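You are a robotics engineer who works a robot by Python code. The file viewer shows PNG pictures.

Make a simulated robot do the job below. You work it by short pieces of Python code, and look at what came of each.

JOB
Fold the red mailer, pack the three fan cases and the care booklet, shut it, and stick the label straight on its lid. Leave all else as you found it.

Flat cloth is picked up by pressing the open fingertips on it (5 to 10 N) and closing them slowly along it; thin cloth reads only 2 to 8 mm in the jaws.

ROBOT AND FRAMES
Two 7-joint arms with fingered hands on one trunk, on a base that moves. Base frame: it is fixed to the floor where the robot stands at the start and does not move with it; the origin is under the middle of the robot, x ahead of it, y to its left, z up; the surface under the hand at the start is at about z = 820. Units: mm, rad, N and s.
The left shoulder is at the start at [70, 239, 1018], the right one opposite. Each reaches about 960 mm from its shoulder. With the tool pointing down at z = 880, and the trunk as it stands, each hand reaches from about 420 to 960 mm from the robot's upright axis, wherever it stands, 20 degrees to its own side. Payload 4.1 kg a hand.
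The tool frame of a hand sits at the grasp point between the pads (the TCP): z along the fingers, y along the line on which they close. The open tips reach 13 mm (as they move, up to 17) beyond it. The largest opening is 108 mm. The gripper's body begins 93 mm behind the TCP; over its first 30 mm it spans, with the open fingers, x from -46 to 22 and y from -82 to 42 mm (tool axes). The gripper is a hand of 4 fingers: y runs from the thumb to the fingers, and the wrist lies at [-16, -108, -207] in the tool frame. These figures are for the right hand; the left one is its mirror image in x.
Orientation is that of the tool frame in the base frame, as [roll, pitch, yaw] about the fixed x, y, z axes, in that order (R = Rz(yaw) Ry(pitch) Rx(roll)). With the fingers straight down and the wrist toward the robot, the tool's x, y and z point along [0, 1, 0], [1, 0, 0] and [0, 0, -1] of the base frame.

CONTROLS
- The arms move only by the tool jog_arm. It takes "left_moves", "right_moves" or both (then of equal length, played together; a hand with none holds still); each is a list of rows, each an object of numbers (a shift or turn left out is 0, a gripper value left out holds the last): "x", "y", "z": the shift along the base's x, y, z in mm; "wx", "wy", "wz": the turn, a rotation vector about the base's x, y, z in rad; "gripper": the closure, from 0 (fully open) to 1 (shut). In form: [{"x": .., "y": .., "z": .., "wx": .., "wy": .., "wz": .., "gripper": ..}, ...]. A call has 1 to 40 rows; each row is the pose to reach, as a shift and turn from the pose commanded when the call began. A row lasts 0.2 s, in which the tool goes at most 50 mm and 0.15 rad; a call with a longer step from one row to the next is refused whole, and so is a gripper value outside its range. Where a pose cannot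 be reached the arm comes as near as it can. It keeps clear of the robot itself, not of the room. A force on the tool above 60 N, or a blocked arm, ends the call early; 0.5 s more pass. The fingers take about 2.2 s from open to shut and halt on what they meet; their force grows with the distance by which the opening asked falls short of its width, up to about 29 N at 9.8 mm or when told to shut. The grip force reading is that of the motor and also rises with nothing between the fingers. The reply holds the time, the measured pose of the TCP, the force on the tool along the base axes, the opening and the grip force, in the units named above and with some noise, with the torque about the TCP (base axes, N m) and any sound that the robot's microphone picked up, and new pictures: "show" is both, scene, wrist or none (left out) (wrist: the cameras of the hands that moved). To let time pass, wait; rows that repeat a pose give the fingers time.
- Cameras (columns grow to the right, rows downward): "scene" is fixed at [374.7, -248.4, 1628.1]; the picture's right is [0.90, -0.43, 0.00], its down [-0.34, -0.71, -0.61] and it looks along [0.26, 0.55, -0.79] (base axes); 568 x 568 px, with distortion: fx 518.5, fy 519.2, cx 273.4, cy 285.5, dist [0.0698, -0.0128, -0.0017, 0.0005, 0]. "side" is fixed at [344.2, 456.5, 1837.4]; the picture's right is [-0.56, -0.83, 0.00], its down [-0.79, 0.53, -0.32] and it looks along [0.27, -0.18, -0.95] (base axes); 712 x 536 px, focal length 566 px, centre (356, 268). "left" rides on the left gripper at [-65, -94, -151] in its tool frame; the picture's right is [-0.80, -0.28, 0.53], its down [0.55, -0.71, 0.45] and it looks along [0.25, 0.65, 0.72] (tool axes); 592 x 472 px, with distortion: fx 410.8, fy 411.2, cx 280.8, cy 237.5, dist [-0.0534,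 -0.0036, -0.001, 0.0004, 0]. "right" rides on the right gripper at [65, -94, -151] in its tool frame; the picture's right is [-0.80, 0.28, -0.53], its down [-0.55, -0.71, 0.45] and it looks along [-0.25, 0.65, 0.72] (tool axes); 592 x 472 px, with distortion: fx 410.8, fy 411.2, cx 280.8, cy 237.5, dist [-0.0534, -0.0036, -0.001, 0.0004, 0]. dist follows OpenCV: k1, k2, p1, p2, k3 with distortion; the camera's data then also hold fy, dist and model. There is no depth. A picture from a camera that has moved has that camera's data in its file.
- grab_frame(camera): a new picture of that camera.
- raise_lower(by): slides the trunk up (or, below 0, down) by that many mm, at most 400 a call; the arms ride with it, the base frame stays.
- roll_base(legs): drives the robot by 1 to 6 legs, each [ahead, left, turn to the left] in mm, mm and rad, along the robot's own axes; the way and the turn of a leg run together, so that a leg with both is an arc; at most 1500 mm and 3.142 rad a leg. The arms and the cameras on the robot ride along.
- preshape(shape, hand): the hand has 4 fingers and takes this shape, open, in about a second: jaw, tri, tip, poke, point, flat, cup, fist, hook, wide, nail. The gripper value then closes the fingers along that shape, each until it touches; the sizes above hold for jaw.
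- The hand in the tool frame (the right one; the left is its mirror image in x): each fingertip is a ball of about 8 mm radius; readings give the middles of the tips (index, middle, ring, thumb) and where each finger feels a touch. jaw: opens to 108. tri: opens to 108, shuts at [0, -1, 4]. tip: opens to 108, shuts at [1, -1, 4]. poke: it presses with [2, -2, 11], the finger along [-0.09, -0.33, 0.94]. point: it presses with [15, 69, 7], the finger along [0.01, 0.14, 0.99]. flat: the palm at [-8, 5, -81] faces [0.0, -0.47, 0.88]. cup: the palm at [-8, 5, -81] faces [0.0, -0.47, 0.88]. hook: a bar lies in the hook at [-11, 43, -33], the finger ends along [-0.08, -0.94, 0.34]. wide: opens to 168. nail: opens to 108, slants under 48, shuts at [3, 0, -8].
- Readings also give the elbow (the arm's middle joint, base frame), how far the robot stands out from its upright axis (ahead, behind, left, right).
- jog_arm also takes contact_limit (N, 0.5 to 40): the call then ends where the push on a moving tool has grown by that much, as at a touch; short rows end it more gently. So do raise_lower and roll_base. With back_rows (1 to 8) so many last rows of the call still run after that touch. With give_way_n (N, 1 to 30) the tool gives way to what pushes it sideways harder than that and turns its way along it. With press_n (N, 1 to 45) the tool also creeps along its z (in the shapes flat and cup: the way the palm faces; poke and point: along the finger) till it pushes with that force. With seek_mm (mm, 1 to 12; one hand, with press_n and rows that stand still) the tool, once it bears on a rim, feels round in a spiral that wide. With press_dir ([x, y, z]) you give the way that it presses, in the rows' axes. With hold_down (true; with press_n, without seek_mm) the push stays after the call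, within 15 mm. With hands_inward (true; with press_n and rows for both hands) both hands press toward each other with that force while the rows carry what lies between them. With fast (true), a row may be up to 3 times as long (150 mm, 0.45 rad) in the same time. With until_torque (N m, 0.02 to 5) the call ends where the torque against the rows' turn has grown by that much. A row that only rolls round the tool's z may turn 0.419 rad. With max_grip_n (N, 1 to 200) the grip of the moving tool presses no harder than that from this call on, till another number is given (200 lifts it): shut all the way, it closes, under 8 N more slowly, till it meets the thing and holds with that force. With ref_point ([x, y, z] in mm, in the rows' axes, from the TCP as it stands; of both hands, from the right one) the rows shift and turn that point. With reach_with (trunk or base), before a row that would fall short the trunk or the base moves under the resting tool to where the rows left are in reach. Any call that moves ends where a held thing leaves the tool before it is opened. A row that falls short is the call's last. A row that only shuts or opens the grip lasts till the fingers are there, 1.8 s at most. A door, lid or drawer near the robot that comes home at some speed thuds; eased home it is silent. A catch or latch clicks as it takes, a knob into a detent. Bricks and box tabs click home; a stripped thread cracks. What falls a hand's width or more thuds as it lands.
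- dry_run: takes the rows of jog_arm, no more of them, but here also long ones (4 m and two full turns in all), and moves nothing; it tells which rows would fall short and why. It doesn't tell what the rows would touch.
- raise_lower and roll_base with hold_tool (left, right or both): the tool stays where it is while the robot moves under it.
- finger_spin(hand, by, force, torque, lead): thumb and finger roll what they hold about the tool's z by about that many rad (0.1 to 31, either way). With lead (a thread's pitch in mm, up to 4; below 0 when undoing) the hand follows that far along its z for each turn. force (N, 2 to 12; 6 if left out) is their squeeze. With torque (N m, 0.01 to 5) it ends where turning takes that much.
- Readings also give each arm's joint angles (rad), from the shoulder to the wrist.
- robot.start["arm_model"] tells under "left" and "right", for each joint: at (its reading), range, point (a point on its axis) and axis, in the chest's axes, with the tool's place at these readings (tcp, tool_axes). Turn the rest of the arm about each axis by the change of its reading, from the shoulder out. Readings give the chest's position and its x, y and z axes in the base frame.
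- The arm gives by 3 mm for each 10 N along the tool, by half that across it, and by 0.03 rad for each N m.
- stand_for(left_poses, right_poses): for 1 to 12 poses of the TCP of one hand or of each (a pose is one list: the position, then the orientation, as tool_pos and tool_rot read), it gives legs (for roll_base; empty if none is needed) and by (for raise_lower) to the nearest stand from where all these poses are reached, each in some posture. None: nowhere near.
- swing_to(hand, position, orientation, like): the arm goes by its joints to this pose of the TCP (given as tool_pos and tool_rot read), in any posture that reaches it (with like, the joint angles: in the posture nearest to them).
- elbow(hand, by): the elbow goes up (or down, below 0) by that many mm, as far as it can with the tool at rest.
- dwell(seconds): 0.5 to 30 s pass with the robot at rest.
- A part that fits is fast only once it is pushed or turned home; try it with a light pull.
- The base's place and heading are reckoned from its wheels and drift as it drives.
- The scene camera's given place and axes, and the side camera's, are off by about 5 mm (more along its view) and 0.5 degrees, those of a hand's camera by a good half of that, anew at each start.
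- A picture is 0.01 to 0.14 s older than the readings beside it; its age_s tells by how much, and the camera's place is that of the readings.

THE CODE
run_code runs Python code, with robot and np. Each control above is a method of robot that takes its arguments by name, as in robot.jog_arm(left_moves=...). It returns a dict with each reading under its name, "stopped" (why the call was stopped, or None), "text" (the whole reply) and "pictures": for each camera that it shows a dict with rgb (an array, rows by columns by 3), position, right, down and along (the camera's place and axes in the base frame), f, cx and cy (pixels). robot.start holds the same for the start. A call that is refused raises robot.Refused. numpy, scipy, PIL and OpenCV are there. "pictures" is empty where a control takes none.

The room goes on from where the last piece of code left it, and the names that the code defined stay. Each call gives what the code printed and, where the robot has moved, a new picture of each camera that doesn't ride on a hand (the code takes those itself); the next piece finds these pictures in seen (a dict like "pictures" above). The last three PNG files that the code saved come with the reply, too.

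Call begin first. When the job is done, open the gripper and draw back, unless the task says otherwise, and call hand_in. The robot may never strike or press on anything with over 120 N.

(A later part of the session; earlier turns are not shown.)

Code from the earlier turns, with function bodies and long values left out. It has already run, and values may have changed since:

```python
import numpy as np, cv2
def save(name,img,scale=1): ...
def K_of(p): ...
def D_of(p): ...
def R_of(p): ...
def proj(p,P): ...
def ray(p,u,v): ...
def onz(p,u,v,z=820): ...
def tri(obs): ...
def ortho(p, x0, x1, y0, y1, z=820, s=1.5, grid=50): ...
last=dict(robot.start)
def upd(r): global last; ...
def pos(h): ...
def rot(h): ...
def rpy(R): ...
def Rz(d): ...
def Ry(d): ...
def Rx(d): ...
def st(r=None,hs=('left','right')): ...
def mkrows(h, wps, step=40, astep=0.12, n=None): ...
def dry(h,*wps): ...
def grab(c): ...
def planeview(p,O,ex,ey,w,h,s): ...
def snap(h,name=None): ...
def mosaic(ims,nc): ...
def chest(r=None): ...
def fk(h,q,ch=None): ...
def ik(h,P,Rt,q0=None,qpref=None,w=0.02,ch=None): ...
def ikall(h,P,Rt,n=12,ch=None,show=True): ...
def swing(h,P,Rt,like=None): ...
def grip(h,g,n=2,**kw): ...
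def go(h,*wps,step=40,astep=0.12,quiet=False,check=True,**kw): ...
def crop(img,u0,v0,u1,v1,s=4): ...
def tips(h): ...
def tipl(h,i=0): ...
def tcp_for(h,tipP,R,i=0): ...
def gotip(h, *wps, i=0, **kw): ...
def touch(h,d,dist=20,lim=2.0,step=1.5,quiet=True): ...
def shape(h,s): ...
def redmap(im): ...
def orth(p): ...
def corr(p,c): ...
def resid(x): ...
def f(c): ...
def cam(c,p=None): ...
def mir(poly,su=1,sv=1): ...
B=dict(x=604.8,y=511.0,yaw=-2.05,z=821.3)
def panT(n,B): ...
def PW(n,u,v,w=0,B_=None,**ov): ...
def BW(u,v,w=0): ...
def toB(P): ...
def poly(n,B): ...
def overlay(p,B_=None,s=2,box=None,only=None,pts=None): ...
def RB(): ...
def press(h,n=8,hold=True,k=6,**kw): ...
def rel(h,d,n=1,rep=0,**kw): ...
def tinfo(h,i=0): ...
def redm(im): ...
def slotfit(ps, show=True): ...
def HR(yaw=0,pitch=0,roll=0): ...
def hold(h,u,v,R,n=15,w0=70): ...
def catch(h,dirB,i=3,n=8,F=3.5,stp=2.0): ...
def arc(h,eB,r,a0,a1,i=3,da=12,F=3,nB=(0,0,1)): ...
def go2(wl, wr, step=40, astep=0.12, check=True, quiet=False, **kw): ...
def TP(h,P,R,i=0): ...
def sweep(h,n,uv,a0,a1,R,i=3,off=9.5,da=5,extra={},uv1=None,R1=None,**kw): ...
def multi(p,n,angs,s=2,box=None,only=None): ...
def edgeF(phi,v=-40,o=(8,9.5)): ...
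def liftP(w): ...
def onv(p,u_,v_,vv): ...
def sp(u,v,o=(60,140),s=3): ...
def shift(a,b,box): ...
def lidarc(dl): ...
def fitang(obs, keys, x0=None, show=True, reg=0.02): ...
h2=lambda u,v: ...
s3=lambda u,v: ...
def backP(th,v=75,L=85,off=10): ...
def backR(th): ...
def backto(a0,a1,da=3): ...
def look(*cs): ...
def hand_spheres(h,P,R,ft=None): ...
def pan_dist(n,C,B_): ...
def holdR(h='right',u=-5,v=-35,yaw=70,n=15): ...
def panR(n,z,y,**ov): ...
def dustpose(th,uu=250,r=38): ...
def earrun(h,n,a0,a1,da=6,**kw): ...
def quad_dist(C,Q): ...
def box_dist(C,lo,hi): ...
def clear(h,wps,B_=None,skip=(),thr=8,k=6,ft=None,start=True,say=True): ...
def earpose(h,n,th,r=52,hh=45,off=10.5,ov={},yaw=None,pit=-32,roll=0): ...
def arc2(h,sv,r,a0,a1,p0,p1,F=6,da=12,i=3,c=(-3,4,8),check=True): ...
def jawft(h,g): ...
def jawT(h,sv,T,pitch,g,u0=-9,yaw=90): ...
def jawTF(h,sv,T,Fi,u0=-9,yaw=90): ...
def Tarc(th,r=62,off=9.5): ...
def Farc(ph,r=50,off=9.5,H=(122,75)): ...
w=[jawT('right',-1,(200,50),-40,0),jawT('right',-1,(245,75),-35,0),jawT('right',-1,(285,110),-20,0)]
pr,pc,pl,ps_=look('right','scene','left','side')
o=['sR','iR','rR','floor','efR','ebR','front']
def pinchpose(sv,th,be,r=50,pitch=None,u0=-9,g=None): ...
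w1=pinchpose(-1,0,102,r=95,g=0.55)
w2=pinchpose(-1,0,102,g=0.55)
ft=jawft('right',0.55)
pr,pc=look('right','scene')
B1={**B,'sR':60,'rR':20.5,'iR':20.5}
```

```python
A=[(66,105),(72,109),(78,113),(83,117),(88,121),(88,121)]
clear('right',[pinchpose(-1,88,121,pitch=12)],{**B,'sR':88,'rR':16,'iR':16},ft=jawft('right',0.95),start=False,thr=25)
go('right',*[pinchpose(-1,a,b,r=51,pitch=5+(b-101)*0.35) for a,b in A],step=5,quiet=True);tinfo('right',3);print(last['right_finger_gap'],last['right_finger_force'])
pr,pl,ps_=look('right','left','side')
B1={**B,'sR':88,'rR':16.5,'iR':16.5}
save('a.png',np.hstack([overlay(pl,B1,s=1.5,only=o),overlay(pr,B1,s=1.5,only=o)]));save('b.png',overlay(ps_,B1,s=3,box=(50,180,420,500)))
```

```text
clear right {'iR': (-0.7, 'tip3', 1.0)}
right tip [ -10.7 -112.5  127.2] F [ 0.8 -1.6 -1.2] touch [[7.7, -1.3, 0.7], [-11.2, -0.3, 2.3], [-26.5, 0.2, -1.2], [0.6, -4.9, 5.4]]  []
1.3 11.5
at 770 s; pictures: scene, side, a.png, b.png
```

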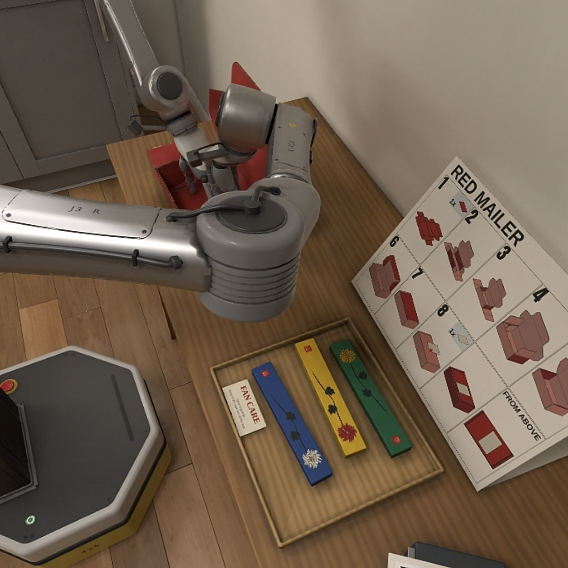

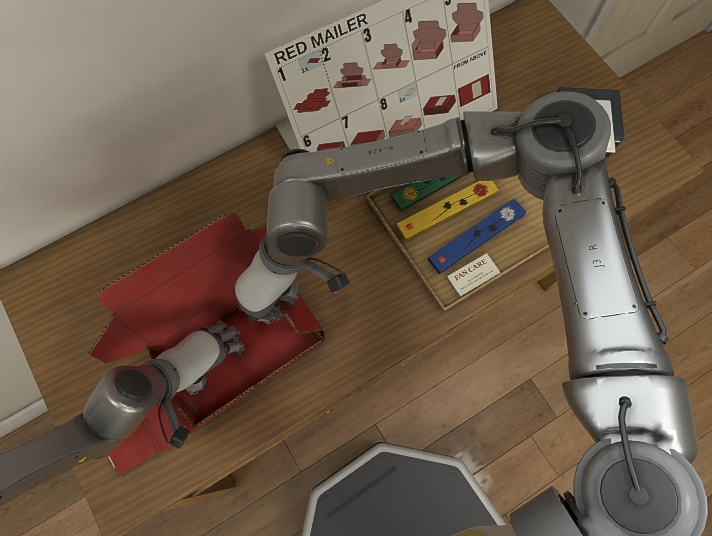

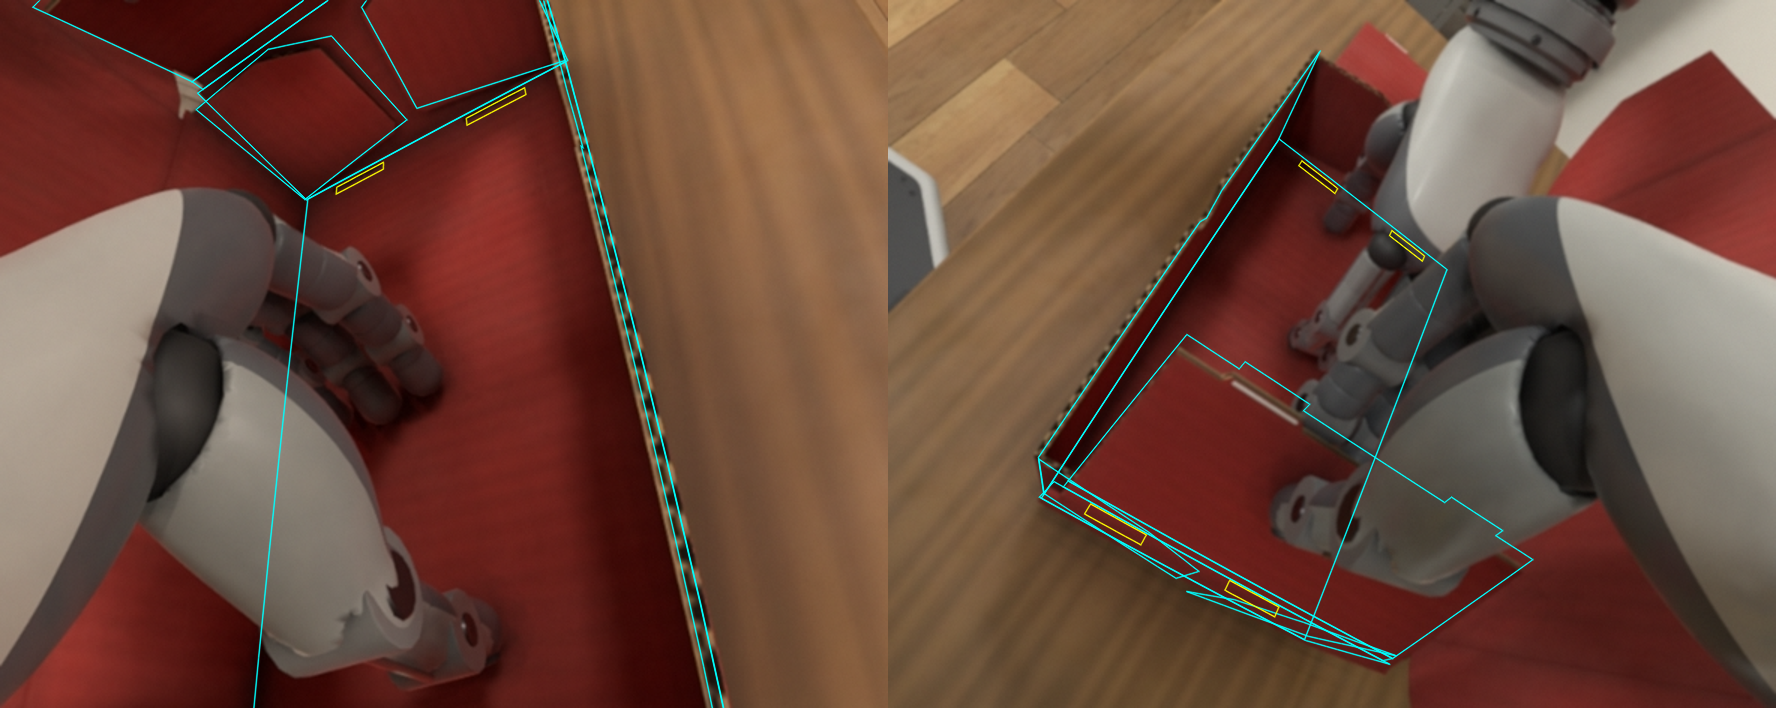

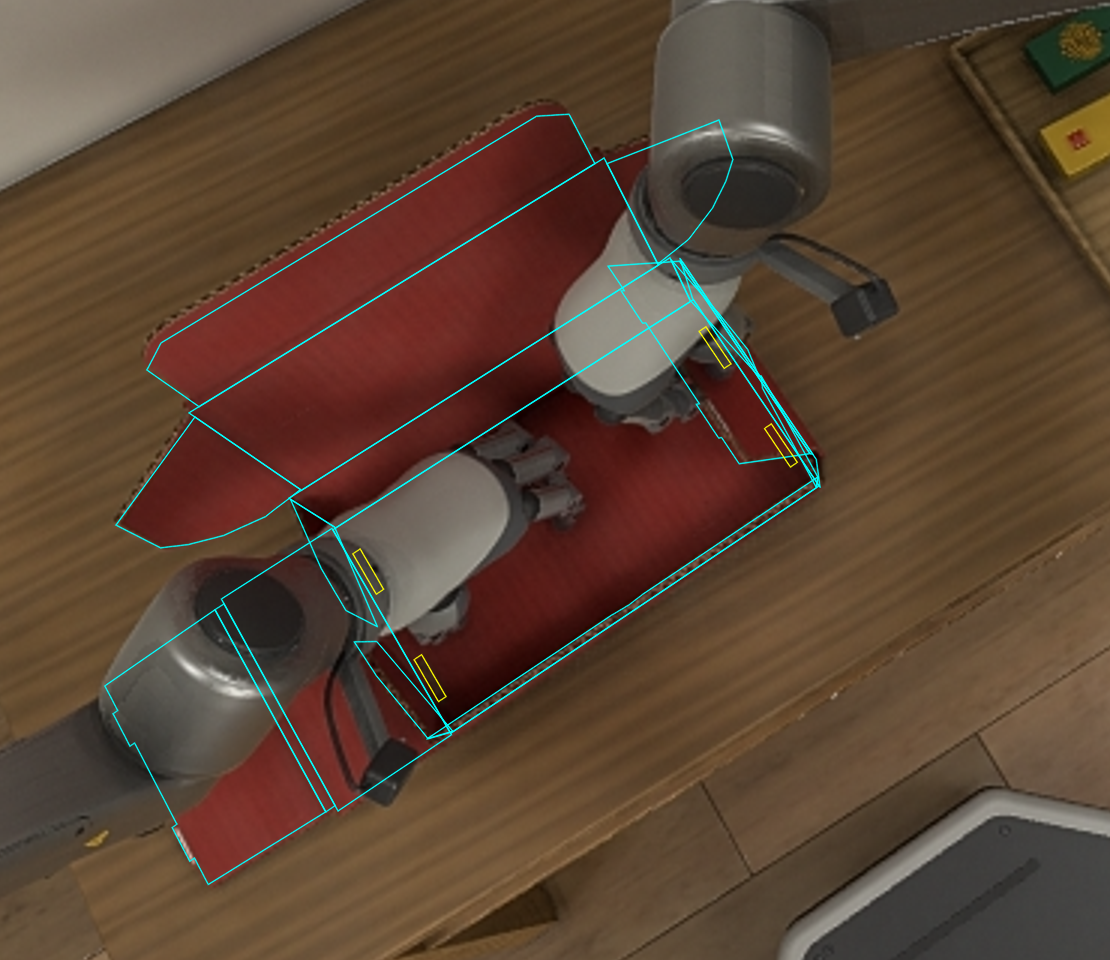

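```python
A=[(80,115),(72,110),(64,104),(57,100),(57,100)]
go('right',*[pinchpose(-1,a,b,r=51,pitch=5+(b-101)*0.35) for a,b in A],step=6,quiet=True);tinfo('right',3)
grip('right',0.45,n=2)
go('right',(pos('right')+[0,0,48],HR(90,-5)),step=12,quiet=True)
go('right',jawTF('right',-1,(290,135),(195,160)),step=20,quiet=True)
pr,pl,pc=look('right','left','scene')
B1={**B,'sR':52,'rR':24,'iR':24}
save('a.png',np.hstack([overlay(pl,B1,s=1.5,only=o),overlay(pr,B1,s=1.5,only=o)]));save('b.png',overlay(pc,B1,s=4,box=(130,130,380,370)))
```

```text
right tip [ -10.7 -170.3  119. ] F [-1.3 -0.4 -0.5] touch [[8.1, -1.2, 3.0], [-10.8, -0.4, 3.1], [-26.3, -1.2, -1.5], [0.5, -3.9, 3.2]]  []
at 778 s; pictures: scene, side, a.png, b.png
```

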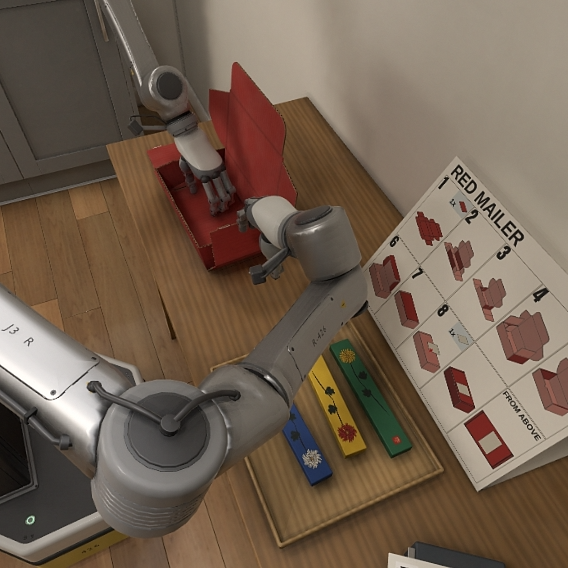

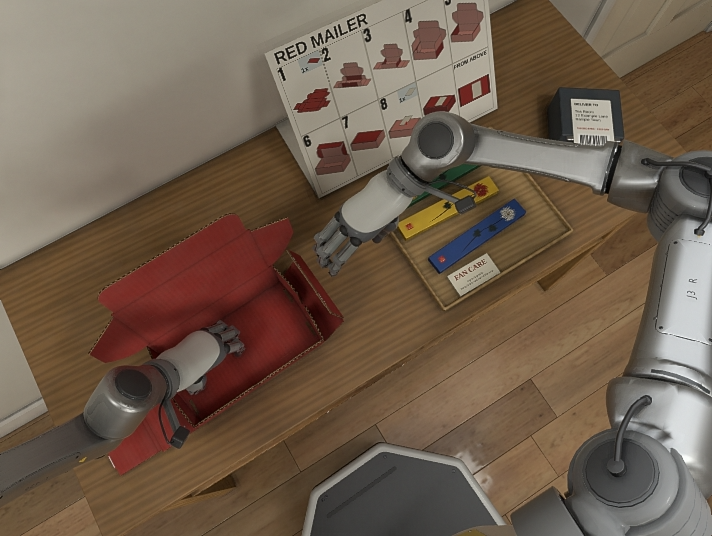

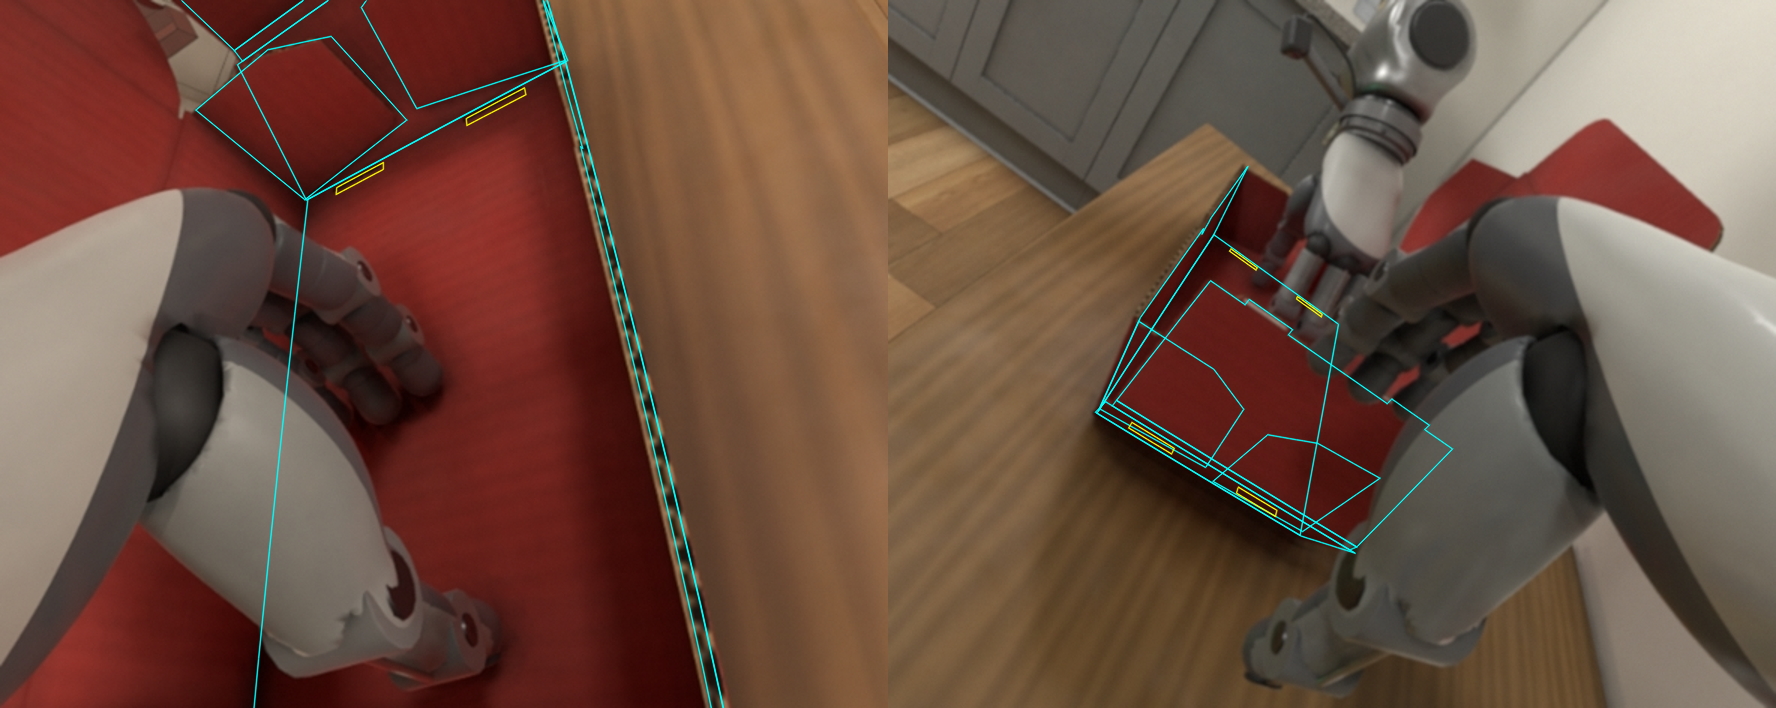

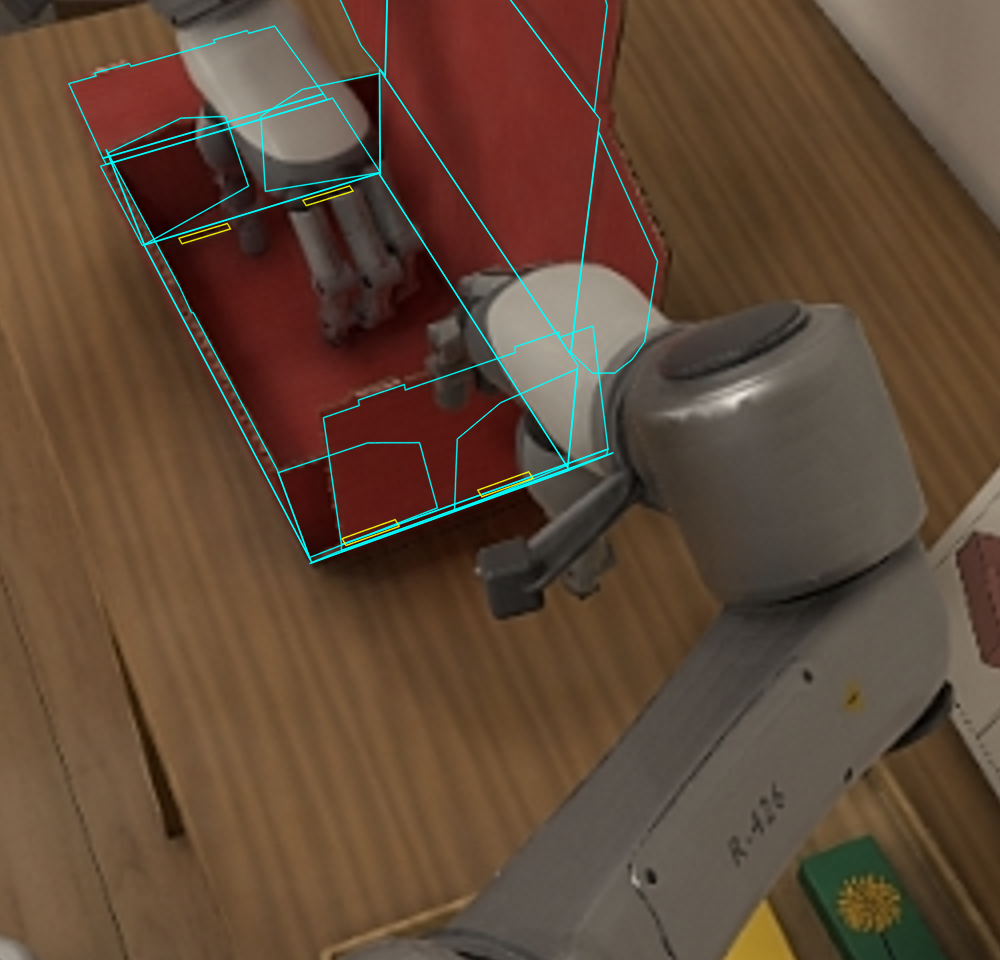

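```python
B.update(sR=52,rR=24,iR=24,back=84)
def dense(h,sv,K,stp=6,u0=-9):
    out=[]
    for (T0,F0),(T1,F1) in zip(K[:-1],K[1:]):
        T0,F0,T1,F1=map(lambda x:np.array(x,float),(T0,F0,T1,F1))
        n=int(np.ceil(max(np.linalg.norm(T1-T0),np.linalg.norm(F1-F0))/stp))
        for j in range(1,n+1): out.append(jawTF(h,sv,T0+(T1-T0)*j/n,F0+(F1-F0)*j/n,u0))
    return out
KR=[((292,135),(197,160)),((295,85),(192,112)),((250,85),(150,113)),((205,74),(120,108)),((165,57),(100,100)),((146,58),(83,95)),((138,58),(73,87)),
    ((137.5,50),Farc(108)),((137.5,40),Farc(130)),((137.5,33),Farc(150)),((137.5,29),Farc(165))]
for T,Fi in KR:
    w=jawTF('right',-1,T,Fi);print(T,round(w[2],2),end=' ');clear('right',[w],ft=jawft('right',w[2]),skip=('sR','rR','iR','efR','ebR'),start=False,thr=25)
W=dense('right',-1,KR[:3],stp=9);go('right',*W,quiet=True,max_grip_n=12);tinfo('right',1)
W=dense('right',-1,KR[2:7],stp=6);go('right',*W,W[-1],W[-1],quiet=True);tinfo('right',1);print(toB(tips('right')).round())
pr,pl,ps_=look('right','left','side')
B1={**B,'sR':89,'rR':43,'iR':43}
save('a.png',np.hstack([overlay(pl,B1,s=1.5,only=o),overlay(pr,B1,s=1.5,only=o)]));save('b.png',overlay(ps_,B1,s=3,box=(50,180,420,500)))
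```

```text
(292, 135) 0.22 clear right {}
(295, 85) 0.15 clear right {}
(250, 85) 0.17 clear right {}
(205, 74) 0.28 clear right {}
(165, 57) 0.41 clear right {}
(146, 58) 0.46 clear right {}
(138, 58) 0.47 clear right {}
(137.5, 50) 0.5 clear right {}
(137.5, 40) 0.57 clear right {}
(137.5, 33) 0.68 clear right {'floor': (25.0, 'tip3', 1.0)}
(137.5, 29) 0.79 clear right {'floor': (20.0, 'tip0', 1.0), 'table': (22.3, 'tip3', 1.0)}
right tip [  -0.1 -149.3  112.3] F [ 0.2 -0.7  0.3] touch [[8.8, 58.1, 12.3], None, None, None]  []
right tip [  1.6 -75.6  87. ] F [-0.2 -2.   0.3] touch [None, [-10.7, 31.7, 13.2], None, [-2.9, -28.0, 6.0]]  []
[[ -16.  -78.   86.]
 [   2.  -76.   87.]
 [  19.  -83.   88.]
 [  -5. -139.   59.]]
at 787 s; pictures: scene, side, a.png, b.png
```

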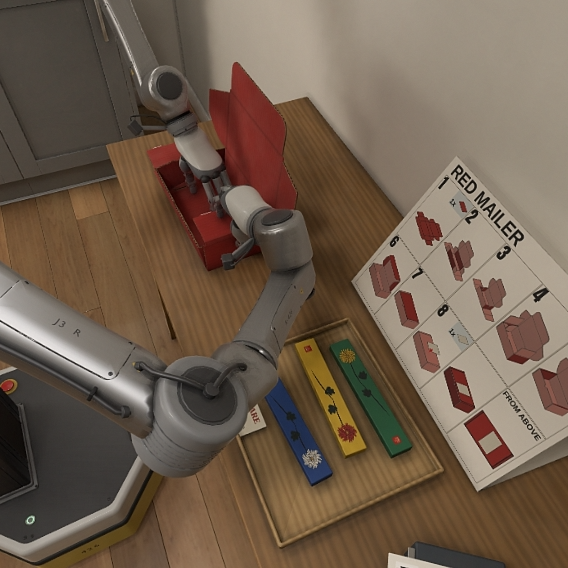

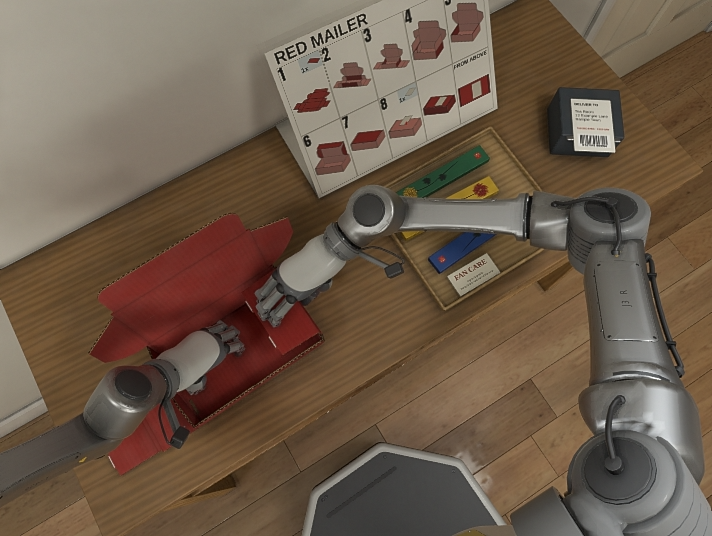

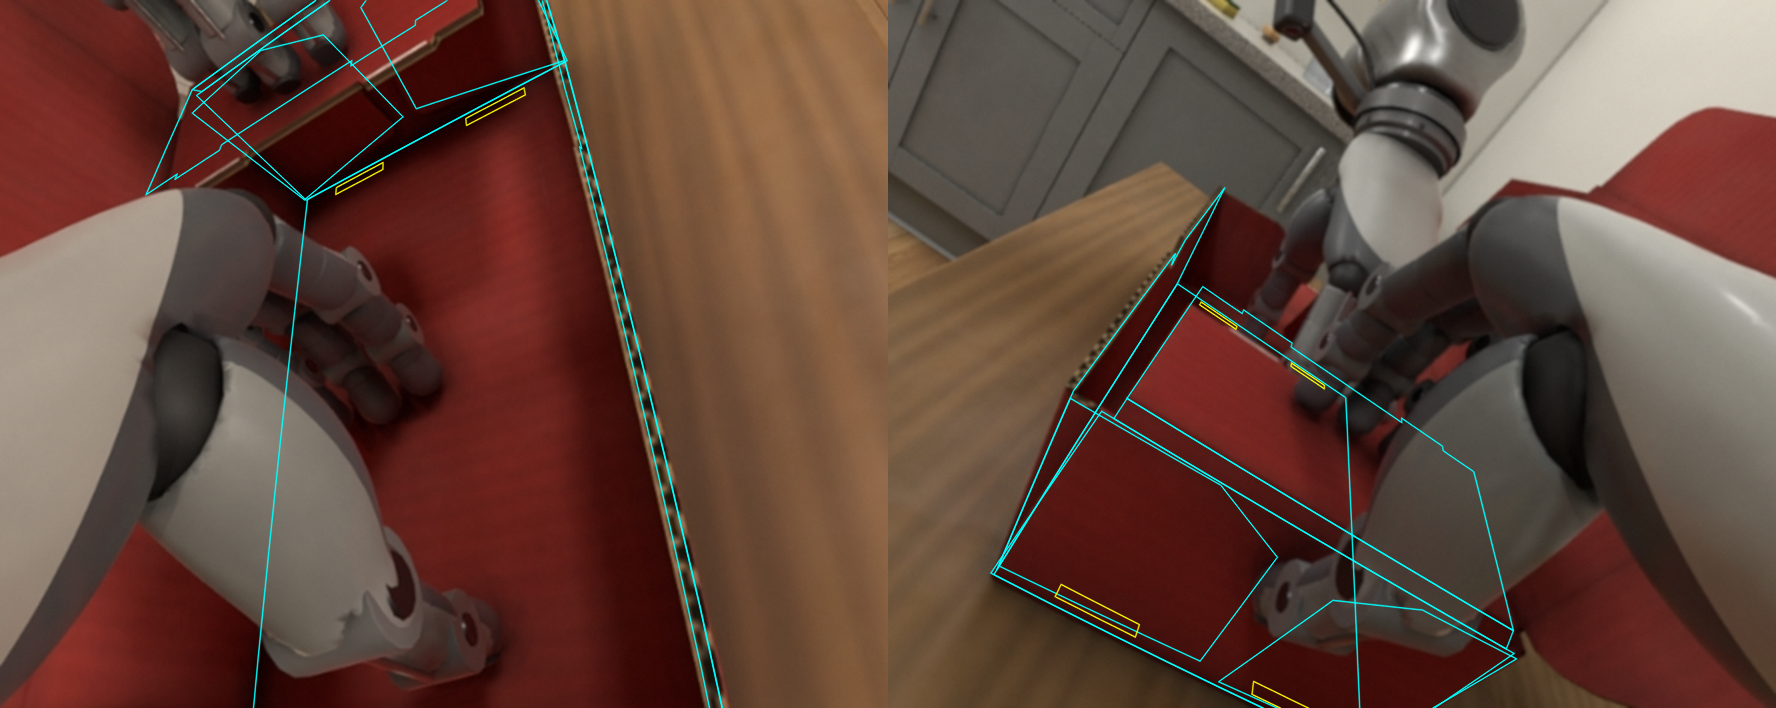

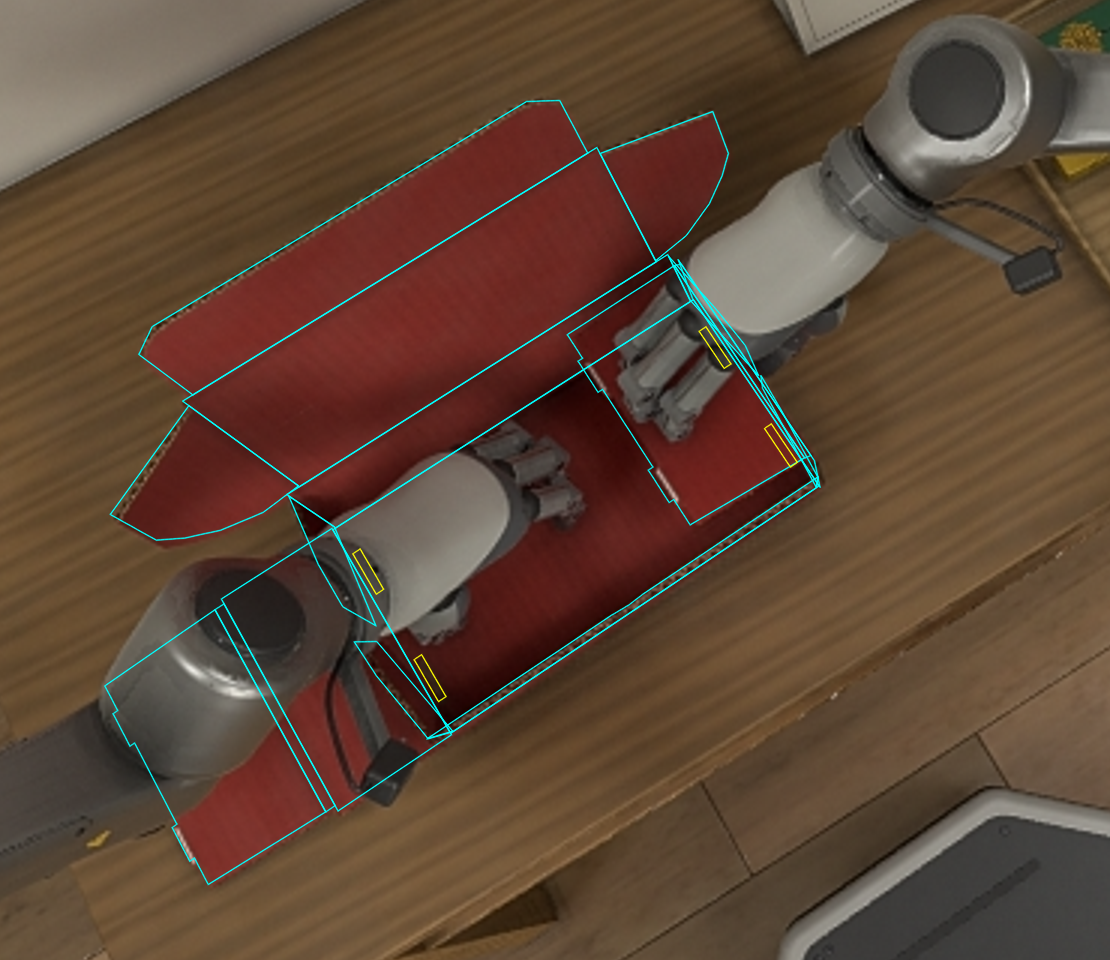

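```python
W=dense('right',-1,KR[6:9],stp=4);go('right',*W,W[-1],quiet=True);tinfo('right',1);print(toB(tips('right')).round().tolist())
W=dense('right',-1,KR[8:],stp=4);go('right',*W,W[-1],W[-1],quiet=True);tinfo('right',1);print(toB(tips('right')).round().tolist(),last['right_finger_gap'],last['right_finger_force'])
pr,pl,ps_=look('right','left','side')
B1={**B,'sR':90,'rR':82,'iR':82}
save('a.png',np.hstack([overlay(pl,B1,s=1.5,only=o),overlay(pr,B1,s=1.5,only=o)]));save('b.png',crop(ps_['rgb'],200,220,380,400,5))
```

```text
right tip [  0.5 -80.1  51.2] F [-0.6 -3.2  3.5] touch [[8.0, 23.0, 8.0], None, None, [-2.4, -23.3, 4.1]]  []
[[-18.0, -80.0, 51.0], [0.0, -80.0, 51.0], [17.0, -84.0, 56.0], [-8.0, -137.0, 42.0]]
right tip [  2.4 -99.7  31.3] F [ 0.9 -5.   6.6] touch [[8.5, 12.6, 5.5], None, [-27.4, 11.2, 0.7], [0.2, -12.6, 1.7]]  []
[[-16.0, -100.0, 31.0], [2.0, -100.0, 31.0], [20.0, -101.0, 35.0], [-7.0, -136.0, 30.0]] 27.7 12.0
at 793 s; pictures: scene, side, a.png, b.png
```

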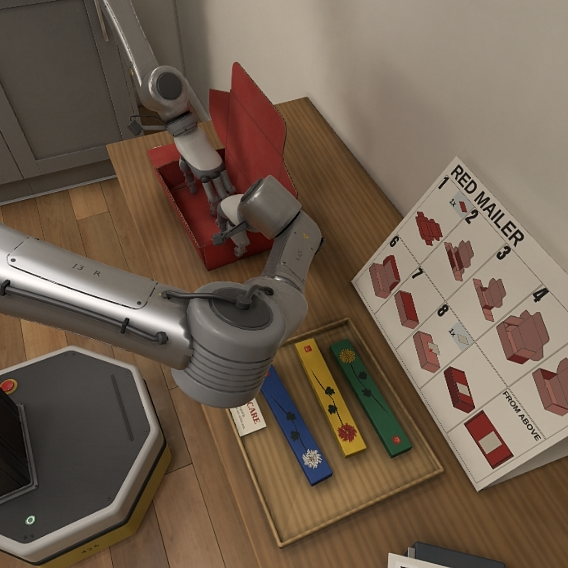

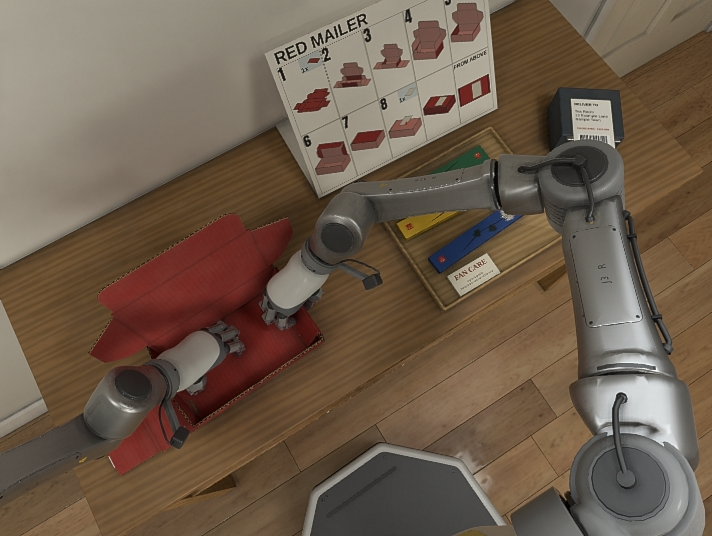

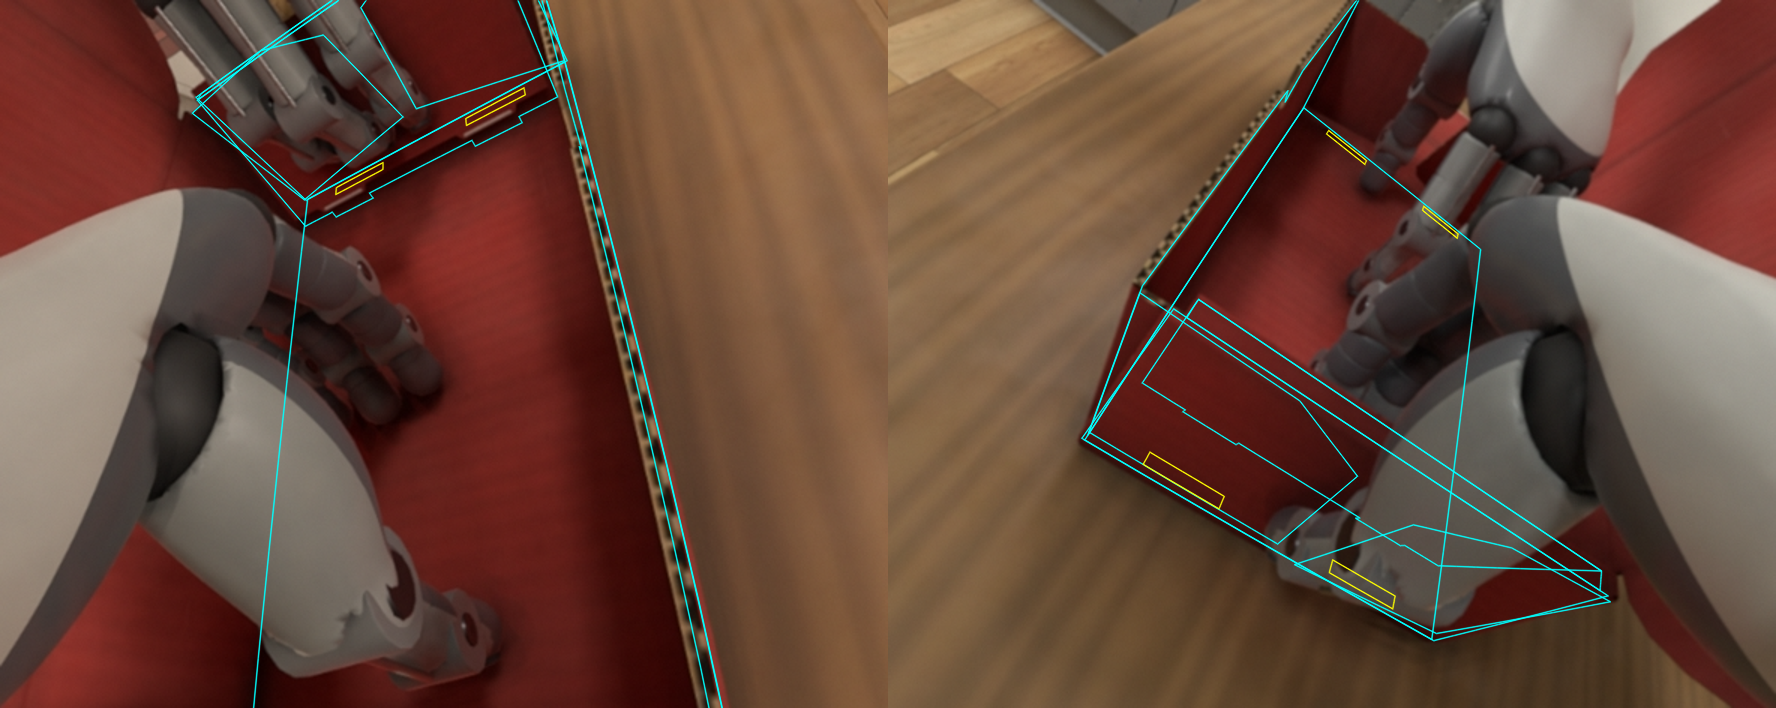

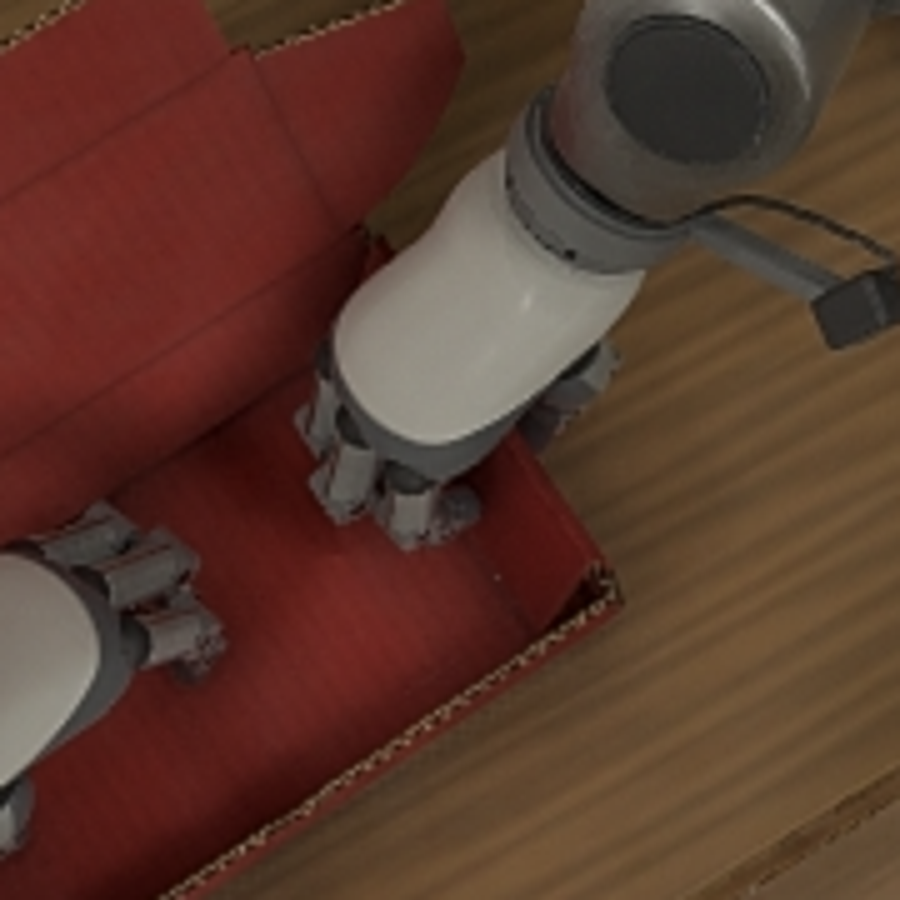

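```python
def snd(r): print('  sound:',[l for l in r['text'].split('\n') if 'sound' in l or 'click' in l or 'hear' in l])
W=[jawTF('right',-1,(138,30),Fi) for Fi in [(102,30),(105,29),(108,29),(111,29),(114,29)]]
for w in W:
    r=go('right',w,w,quiet=True,max_grip_n=26);tinfo('right',1);print('  ',toB(tips('right')).round().tolist(),last['right_finger_gap'],last['right_finger_force']);snd(r)
pr,pl,ps_=look('right','left','side')
save('a.png',np.hstack([crop(pl['rgb'],100,0,420,200,3),crop(pr['rgb'],100,150,420,350,3)]));save('b.png',crop(ps_['rgb'],200,220,380,400,5))
```

```text
right tip [   3.6 -102.6   30.9] F [ 3.7 -4.5  6.3] touch [[8.0, 10.5, 3.8], [-10.2, 10.8, 4.0], [-27.0, 9.8, 1.3], [0.2, -10.7, 2.5]]  []
   [[-14.0, -104.0, 29.0], [4.0, -103.0, 31.0], [21.0, -105.0, 33.0], [-7.0, -136.0, 30.0]] 24.6 14.6
  sound: []
right tip [  -0.3 -104.4   31.2] F [ 5.9 -1.6  4.5] touch [[8.0, 11.1, 4.9], [-10.4, 9.6, 4.2], [-27.5, 10.5, 0.6], [-0.4, -10.4, 1.8]]  []
   [[-17.0, -105.0, 31.0], [-0.0, -104.0, 31.0], [18.0, -105.0, 34.0], [-10.0, -137.0, 32.0]] 22.2 14.2
  sound: []
right tip [  -1.  -104.1   30.7] F [ 6.6 -0.8  4.2] touch [[8.9, 9.5, 5.3], [-9.0, 9.7, 3.5], [-27.2, 8.4, 1.0], [0.1, -8.7, 1.6]]  []
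   [[-19.0, -105.0, 29.0], [-1.0, -104.0, 31.0], [17.0, -105.0, 32.0], [-11.0, -136.0, 30.0]] 20.5 17.7
  sound: []
right tip [   0.1 -108.    29. ] F [3.2 3.7 1.1] touch [[8.6, 9.9, 5.4], [-9.3, 9.5, 4.3], [-27.2, 9.2, -0.2], [0.2, -6.9, 0.7]]  []
   [[-19.0, -108.0, 28.0], [0.0, -108.0, 29.0], [16.0, -108.0, 34.0], [-11.0, -135.0, 32.0]] 17.9 19.8
  sound: []
right tip [   0.7 -109.7   30.5] F [ 1.8  8.2 -0.1] touch [[10.2, 11.4, 4.8], [-9.7, 9.9, 4.3], [-27.0, 9.5, -0.5], [0.2, -5.0, 0.7]]  []
   [[-19.0, -112.0, 29.0], [1.0, -110.0, 31.0], [18.0, -111.0, 34.0], [-10.0, -137.0, 32.0]] 16.0 23.5
  sound: []
at 798 s; pictures: scene, side, a.png, b.png
```

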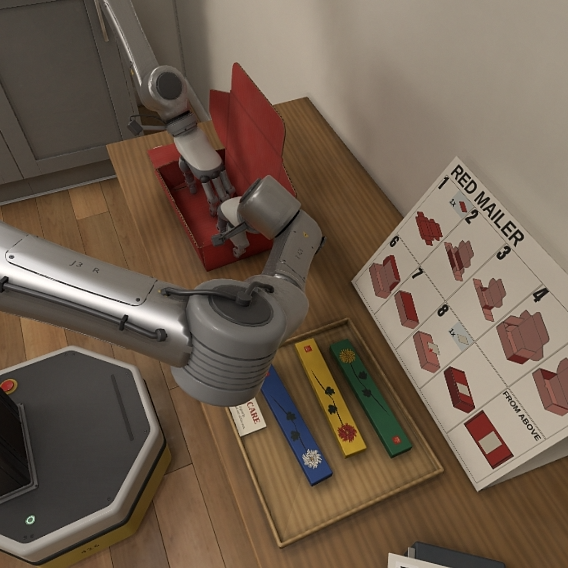

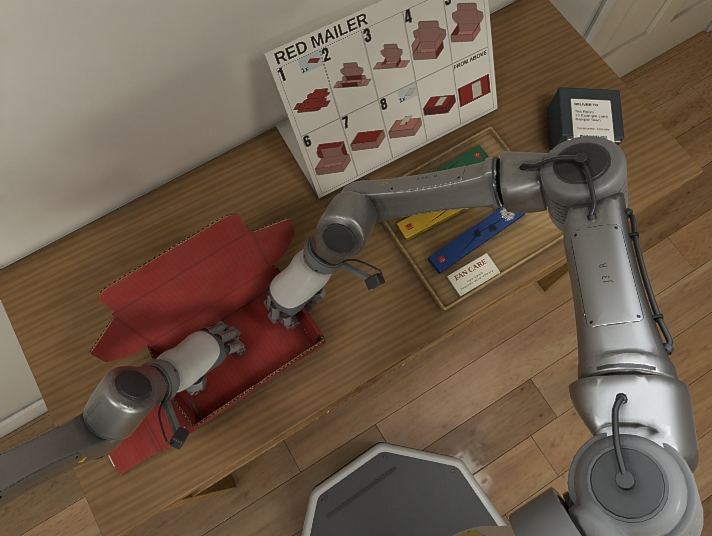

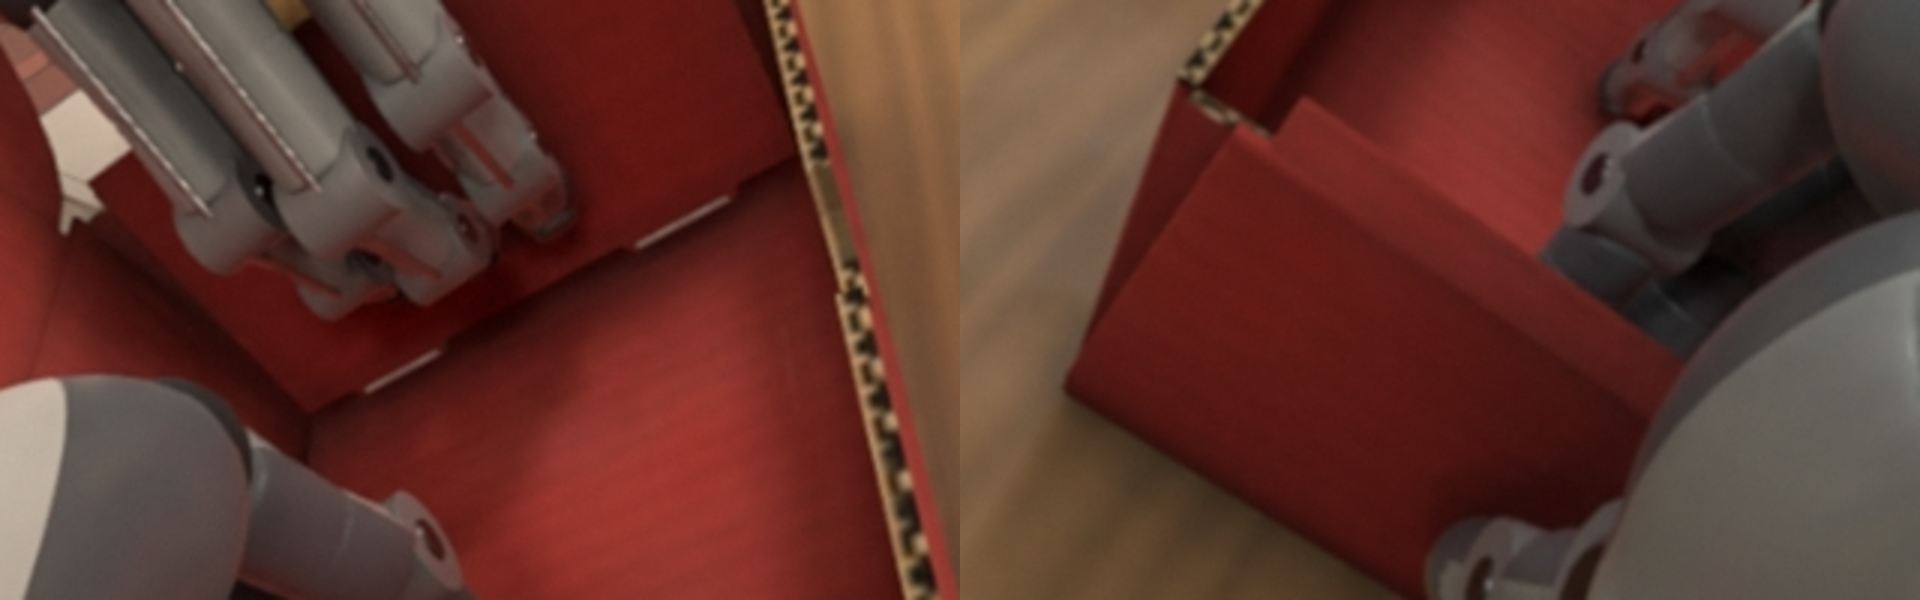

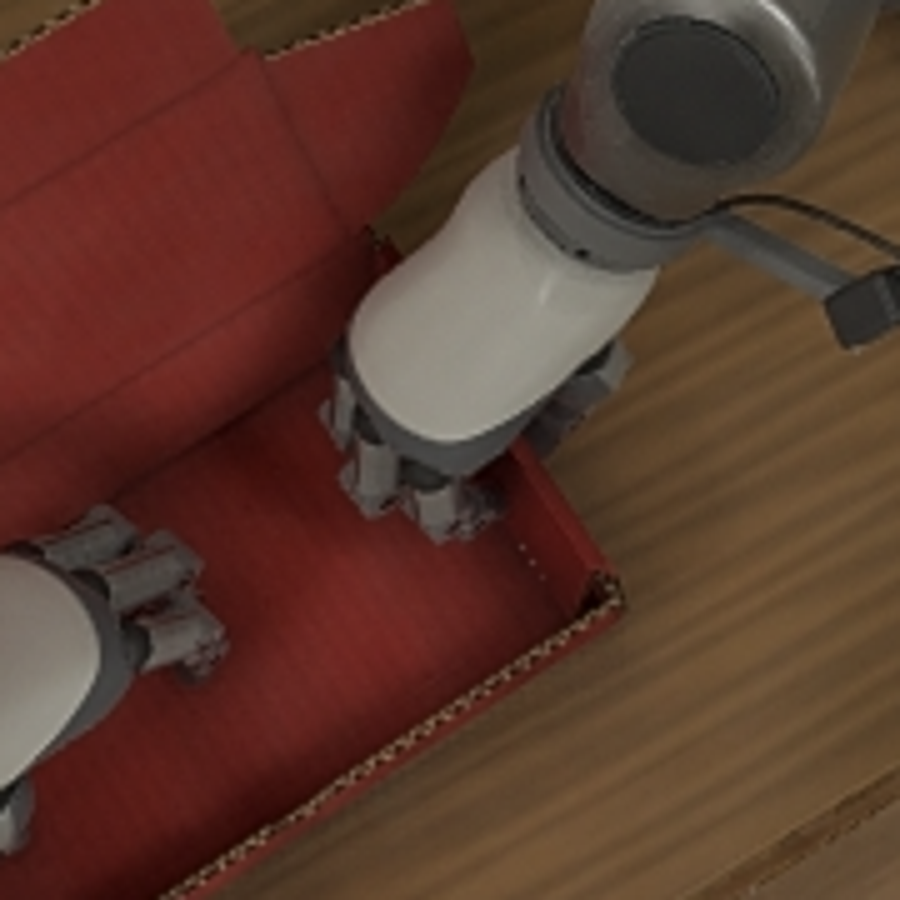

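```python
r=upd(robot.jog_arm(right_moves=[dict(gripper=1.0)]*4,max_grip_n=200));tinfo('right',1);print('  ',toB(tips('right')).round().tolist(),last['right_finger_gap'],last['right_finger_force']);snd(r)
r=upd(robot.dwell(seconds=1));print(r['text'])
pr,pl,ps_=look('right','left','side')
save('a.png',np.hstack([crop(pl['rgb'],100,0,420,200,3),crop(pr['rgb'],100,150,420,350,3)]))
```

```text
right tip [  -0.7 -112.    29.3] F [0.8 5.7 0.4] touch [[7.1, 10.3, 4.8], [-9.0, 9.8, 2.9], [-27.2, 8.4, -0.1], [0.7, -5.0, 1.2]]  []
   [[-17.0, -112.0, 29.0], [-1.0, -112.0, 29.0], [17.0, -111.0, 34.0], [-11.0, -137.0, 31.0]] 14.8 28.7
  sound: []
clock: 800.1
left_tool_pos: [606.7, 581.1, 835.3]
left_tool_rot: [-3.142, -0.003, 0.319]
left_wrist_force: [-1.6, 0.3, 21.3]
left_mean force: [-0.84, 0.52, 21.3]
left_still pressing with: 22
left_torque: [0.17, 0.01, -0.04]
left_finger_gap: 68.7
left_finger_force: 0.6
left_shape: jaw
left_fingertips: [[-8.4, 40.7, 4.0], [8.4, 41.5, 4.6], [26.6, 43.0, -0.1], [5.5, -40.8, 3.0]]
left_touch: [[-13.2, 43.5, 11.3], [11.9, 40.0, 12.3], -, [1.2, -46.7, 12.6]]
left_joint angles: [1.477, 0.859, -2.217, 1.84, -0.288, -0.07, 1.709]
left_elbow: [507.5, 918.3, 1273.6]
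right_tool_pos: [606.2, 404.6, 853.6]
right_tool_rot: [3.123, -0.004, -3.122]
right_wrist_force: [0.1, 5.8, 0.1]
right_mean force: [0.96, 6.36, -0.05]
right_torque: [0.0, 0.03, 0.14]
right_finger_gap: 15.1
right_finger_force: 28.4
right_shape: jaw
right_fingertips: [[7.5, 14.9, 3.6], [-10.1, 14.4, 3.0], [-26.6, 15.6, -1.8], [1.0, -10.5, 1.6]]
right_touch: [[7.8, 10.4, 4.4], [-8.5, 10.3, 4.3], [-27.1, 8.7, 0.0], [0.8, -4.4, 0.9]]
right_joint angles: [1.056, 0.92, -1.456, 1.597, -1.187, 0.696, 2.086]
right_elbow: [453.3, 28.2, 1165.2]
trunk travel left (down, up): [-757.0, 183.0]
robot x, y, heading: [75.8, 501.0, 0.0]
stands out: [641.0, 289.0, 505.0, 549.0]
chest position: [80.8, 501.5, 1249.9]
chest axes: [[1.0, -0.0042, -0.0026], [0.0042, 1.0, -0.0005], [0.0026, 0.0005, 1.0]]
at 801 s; pictures: scene, side, a.png
```

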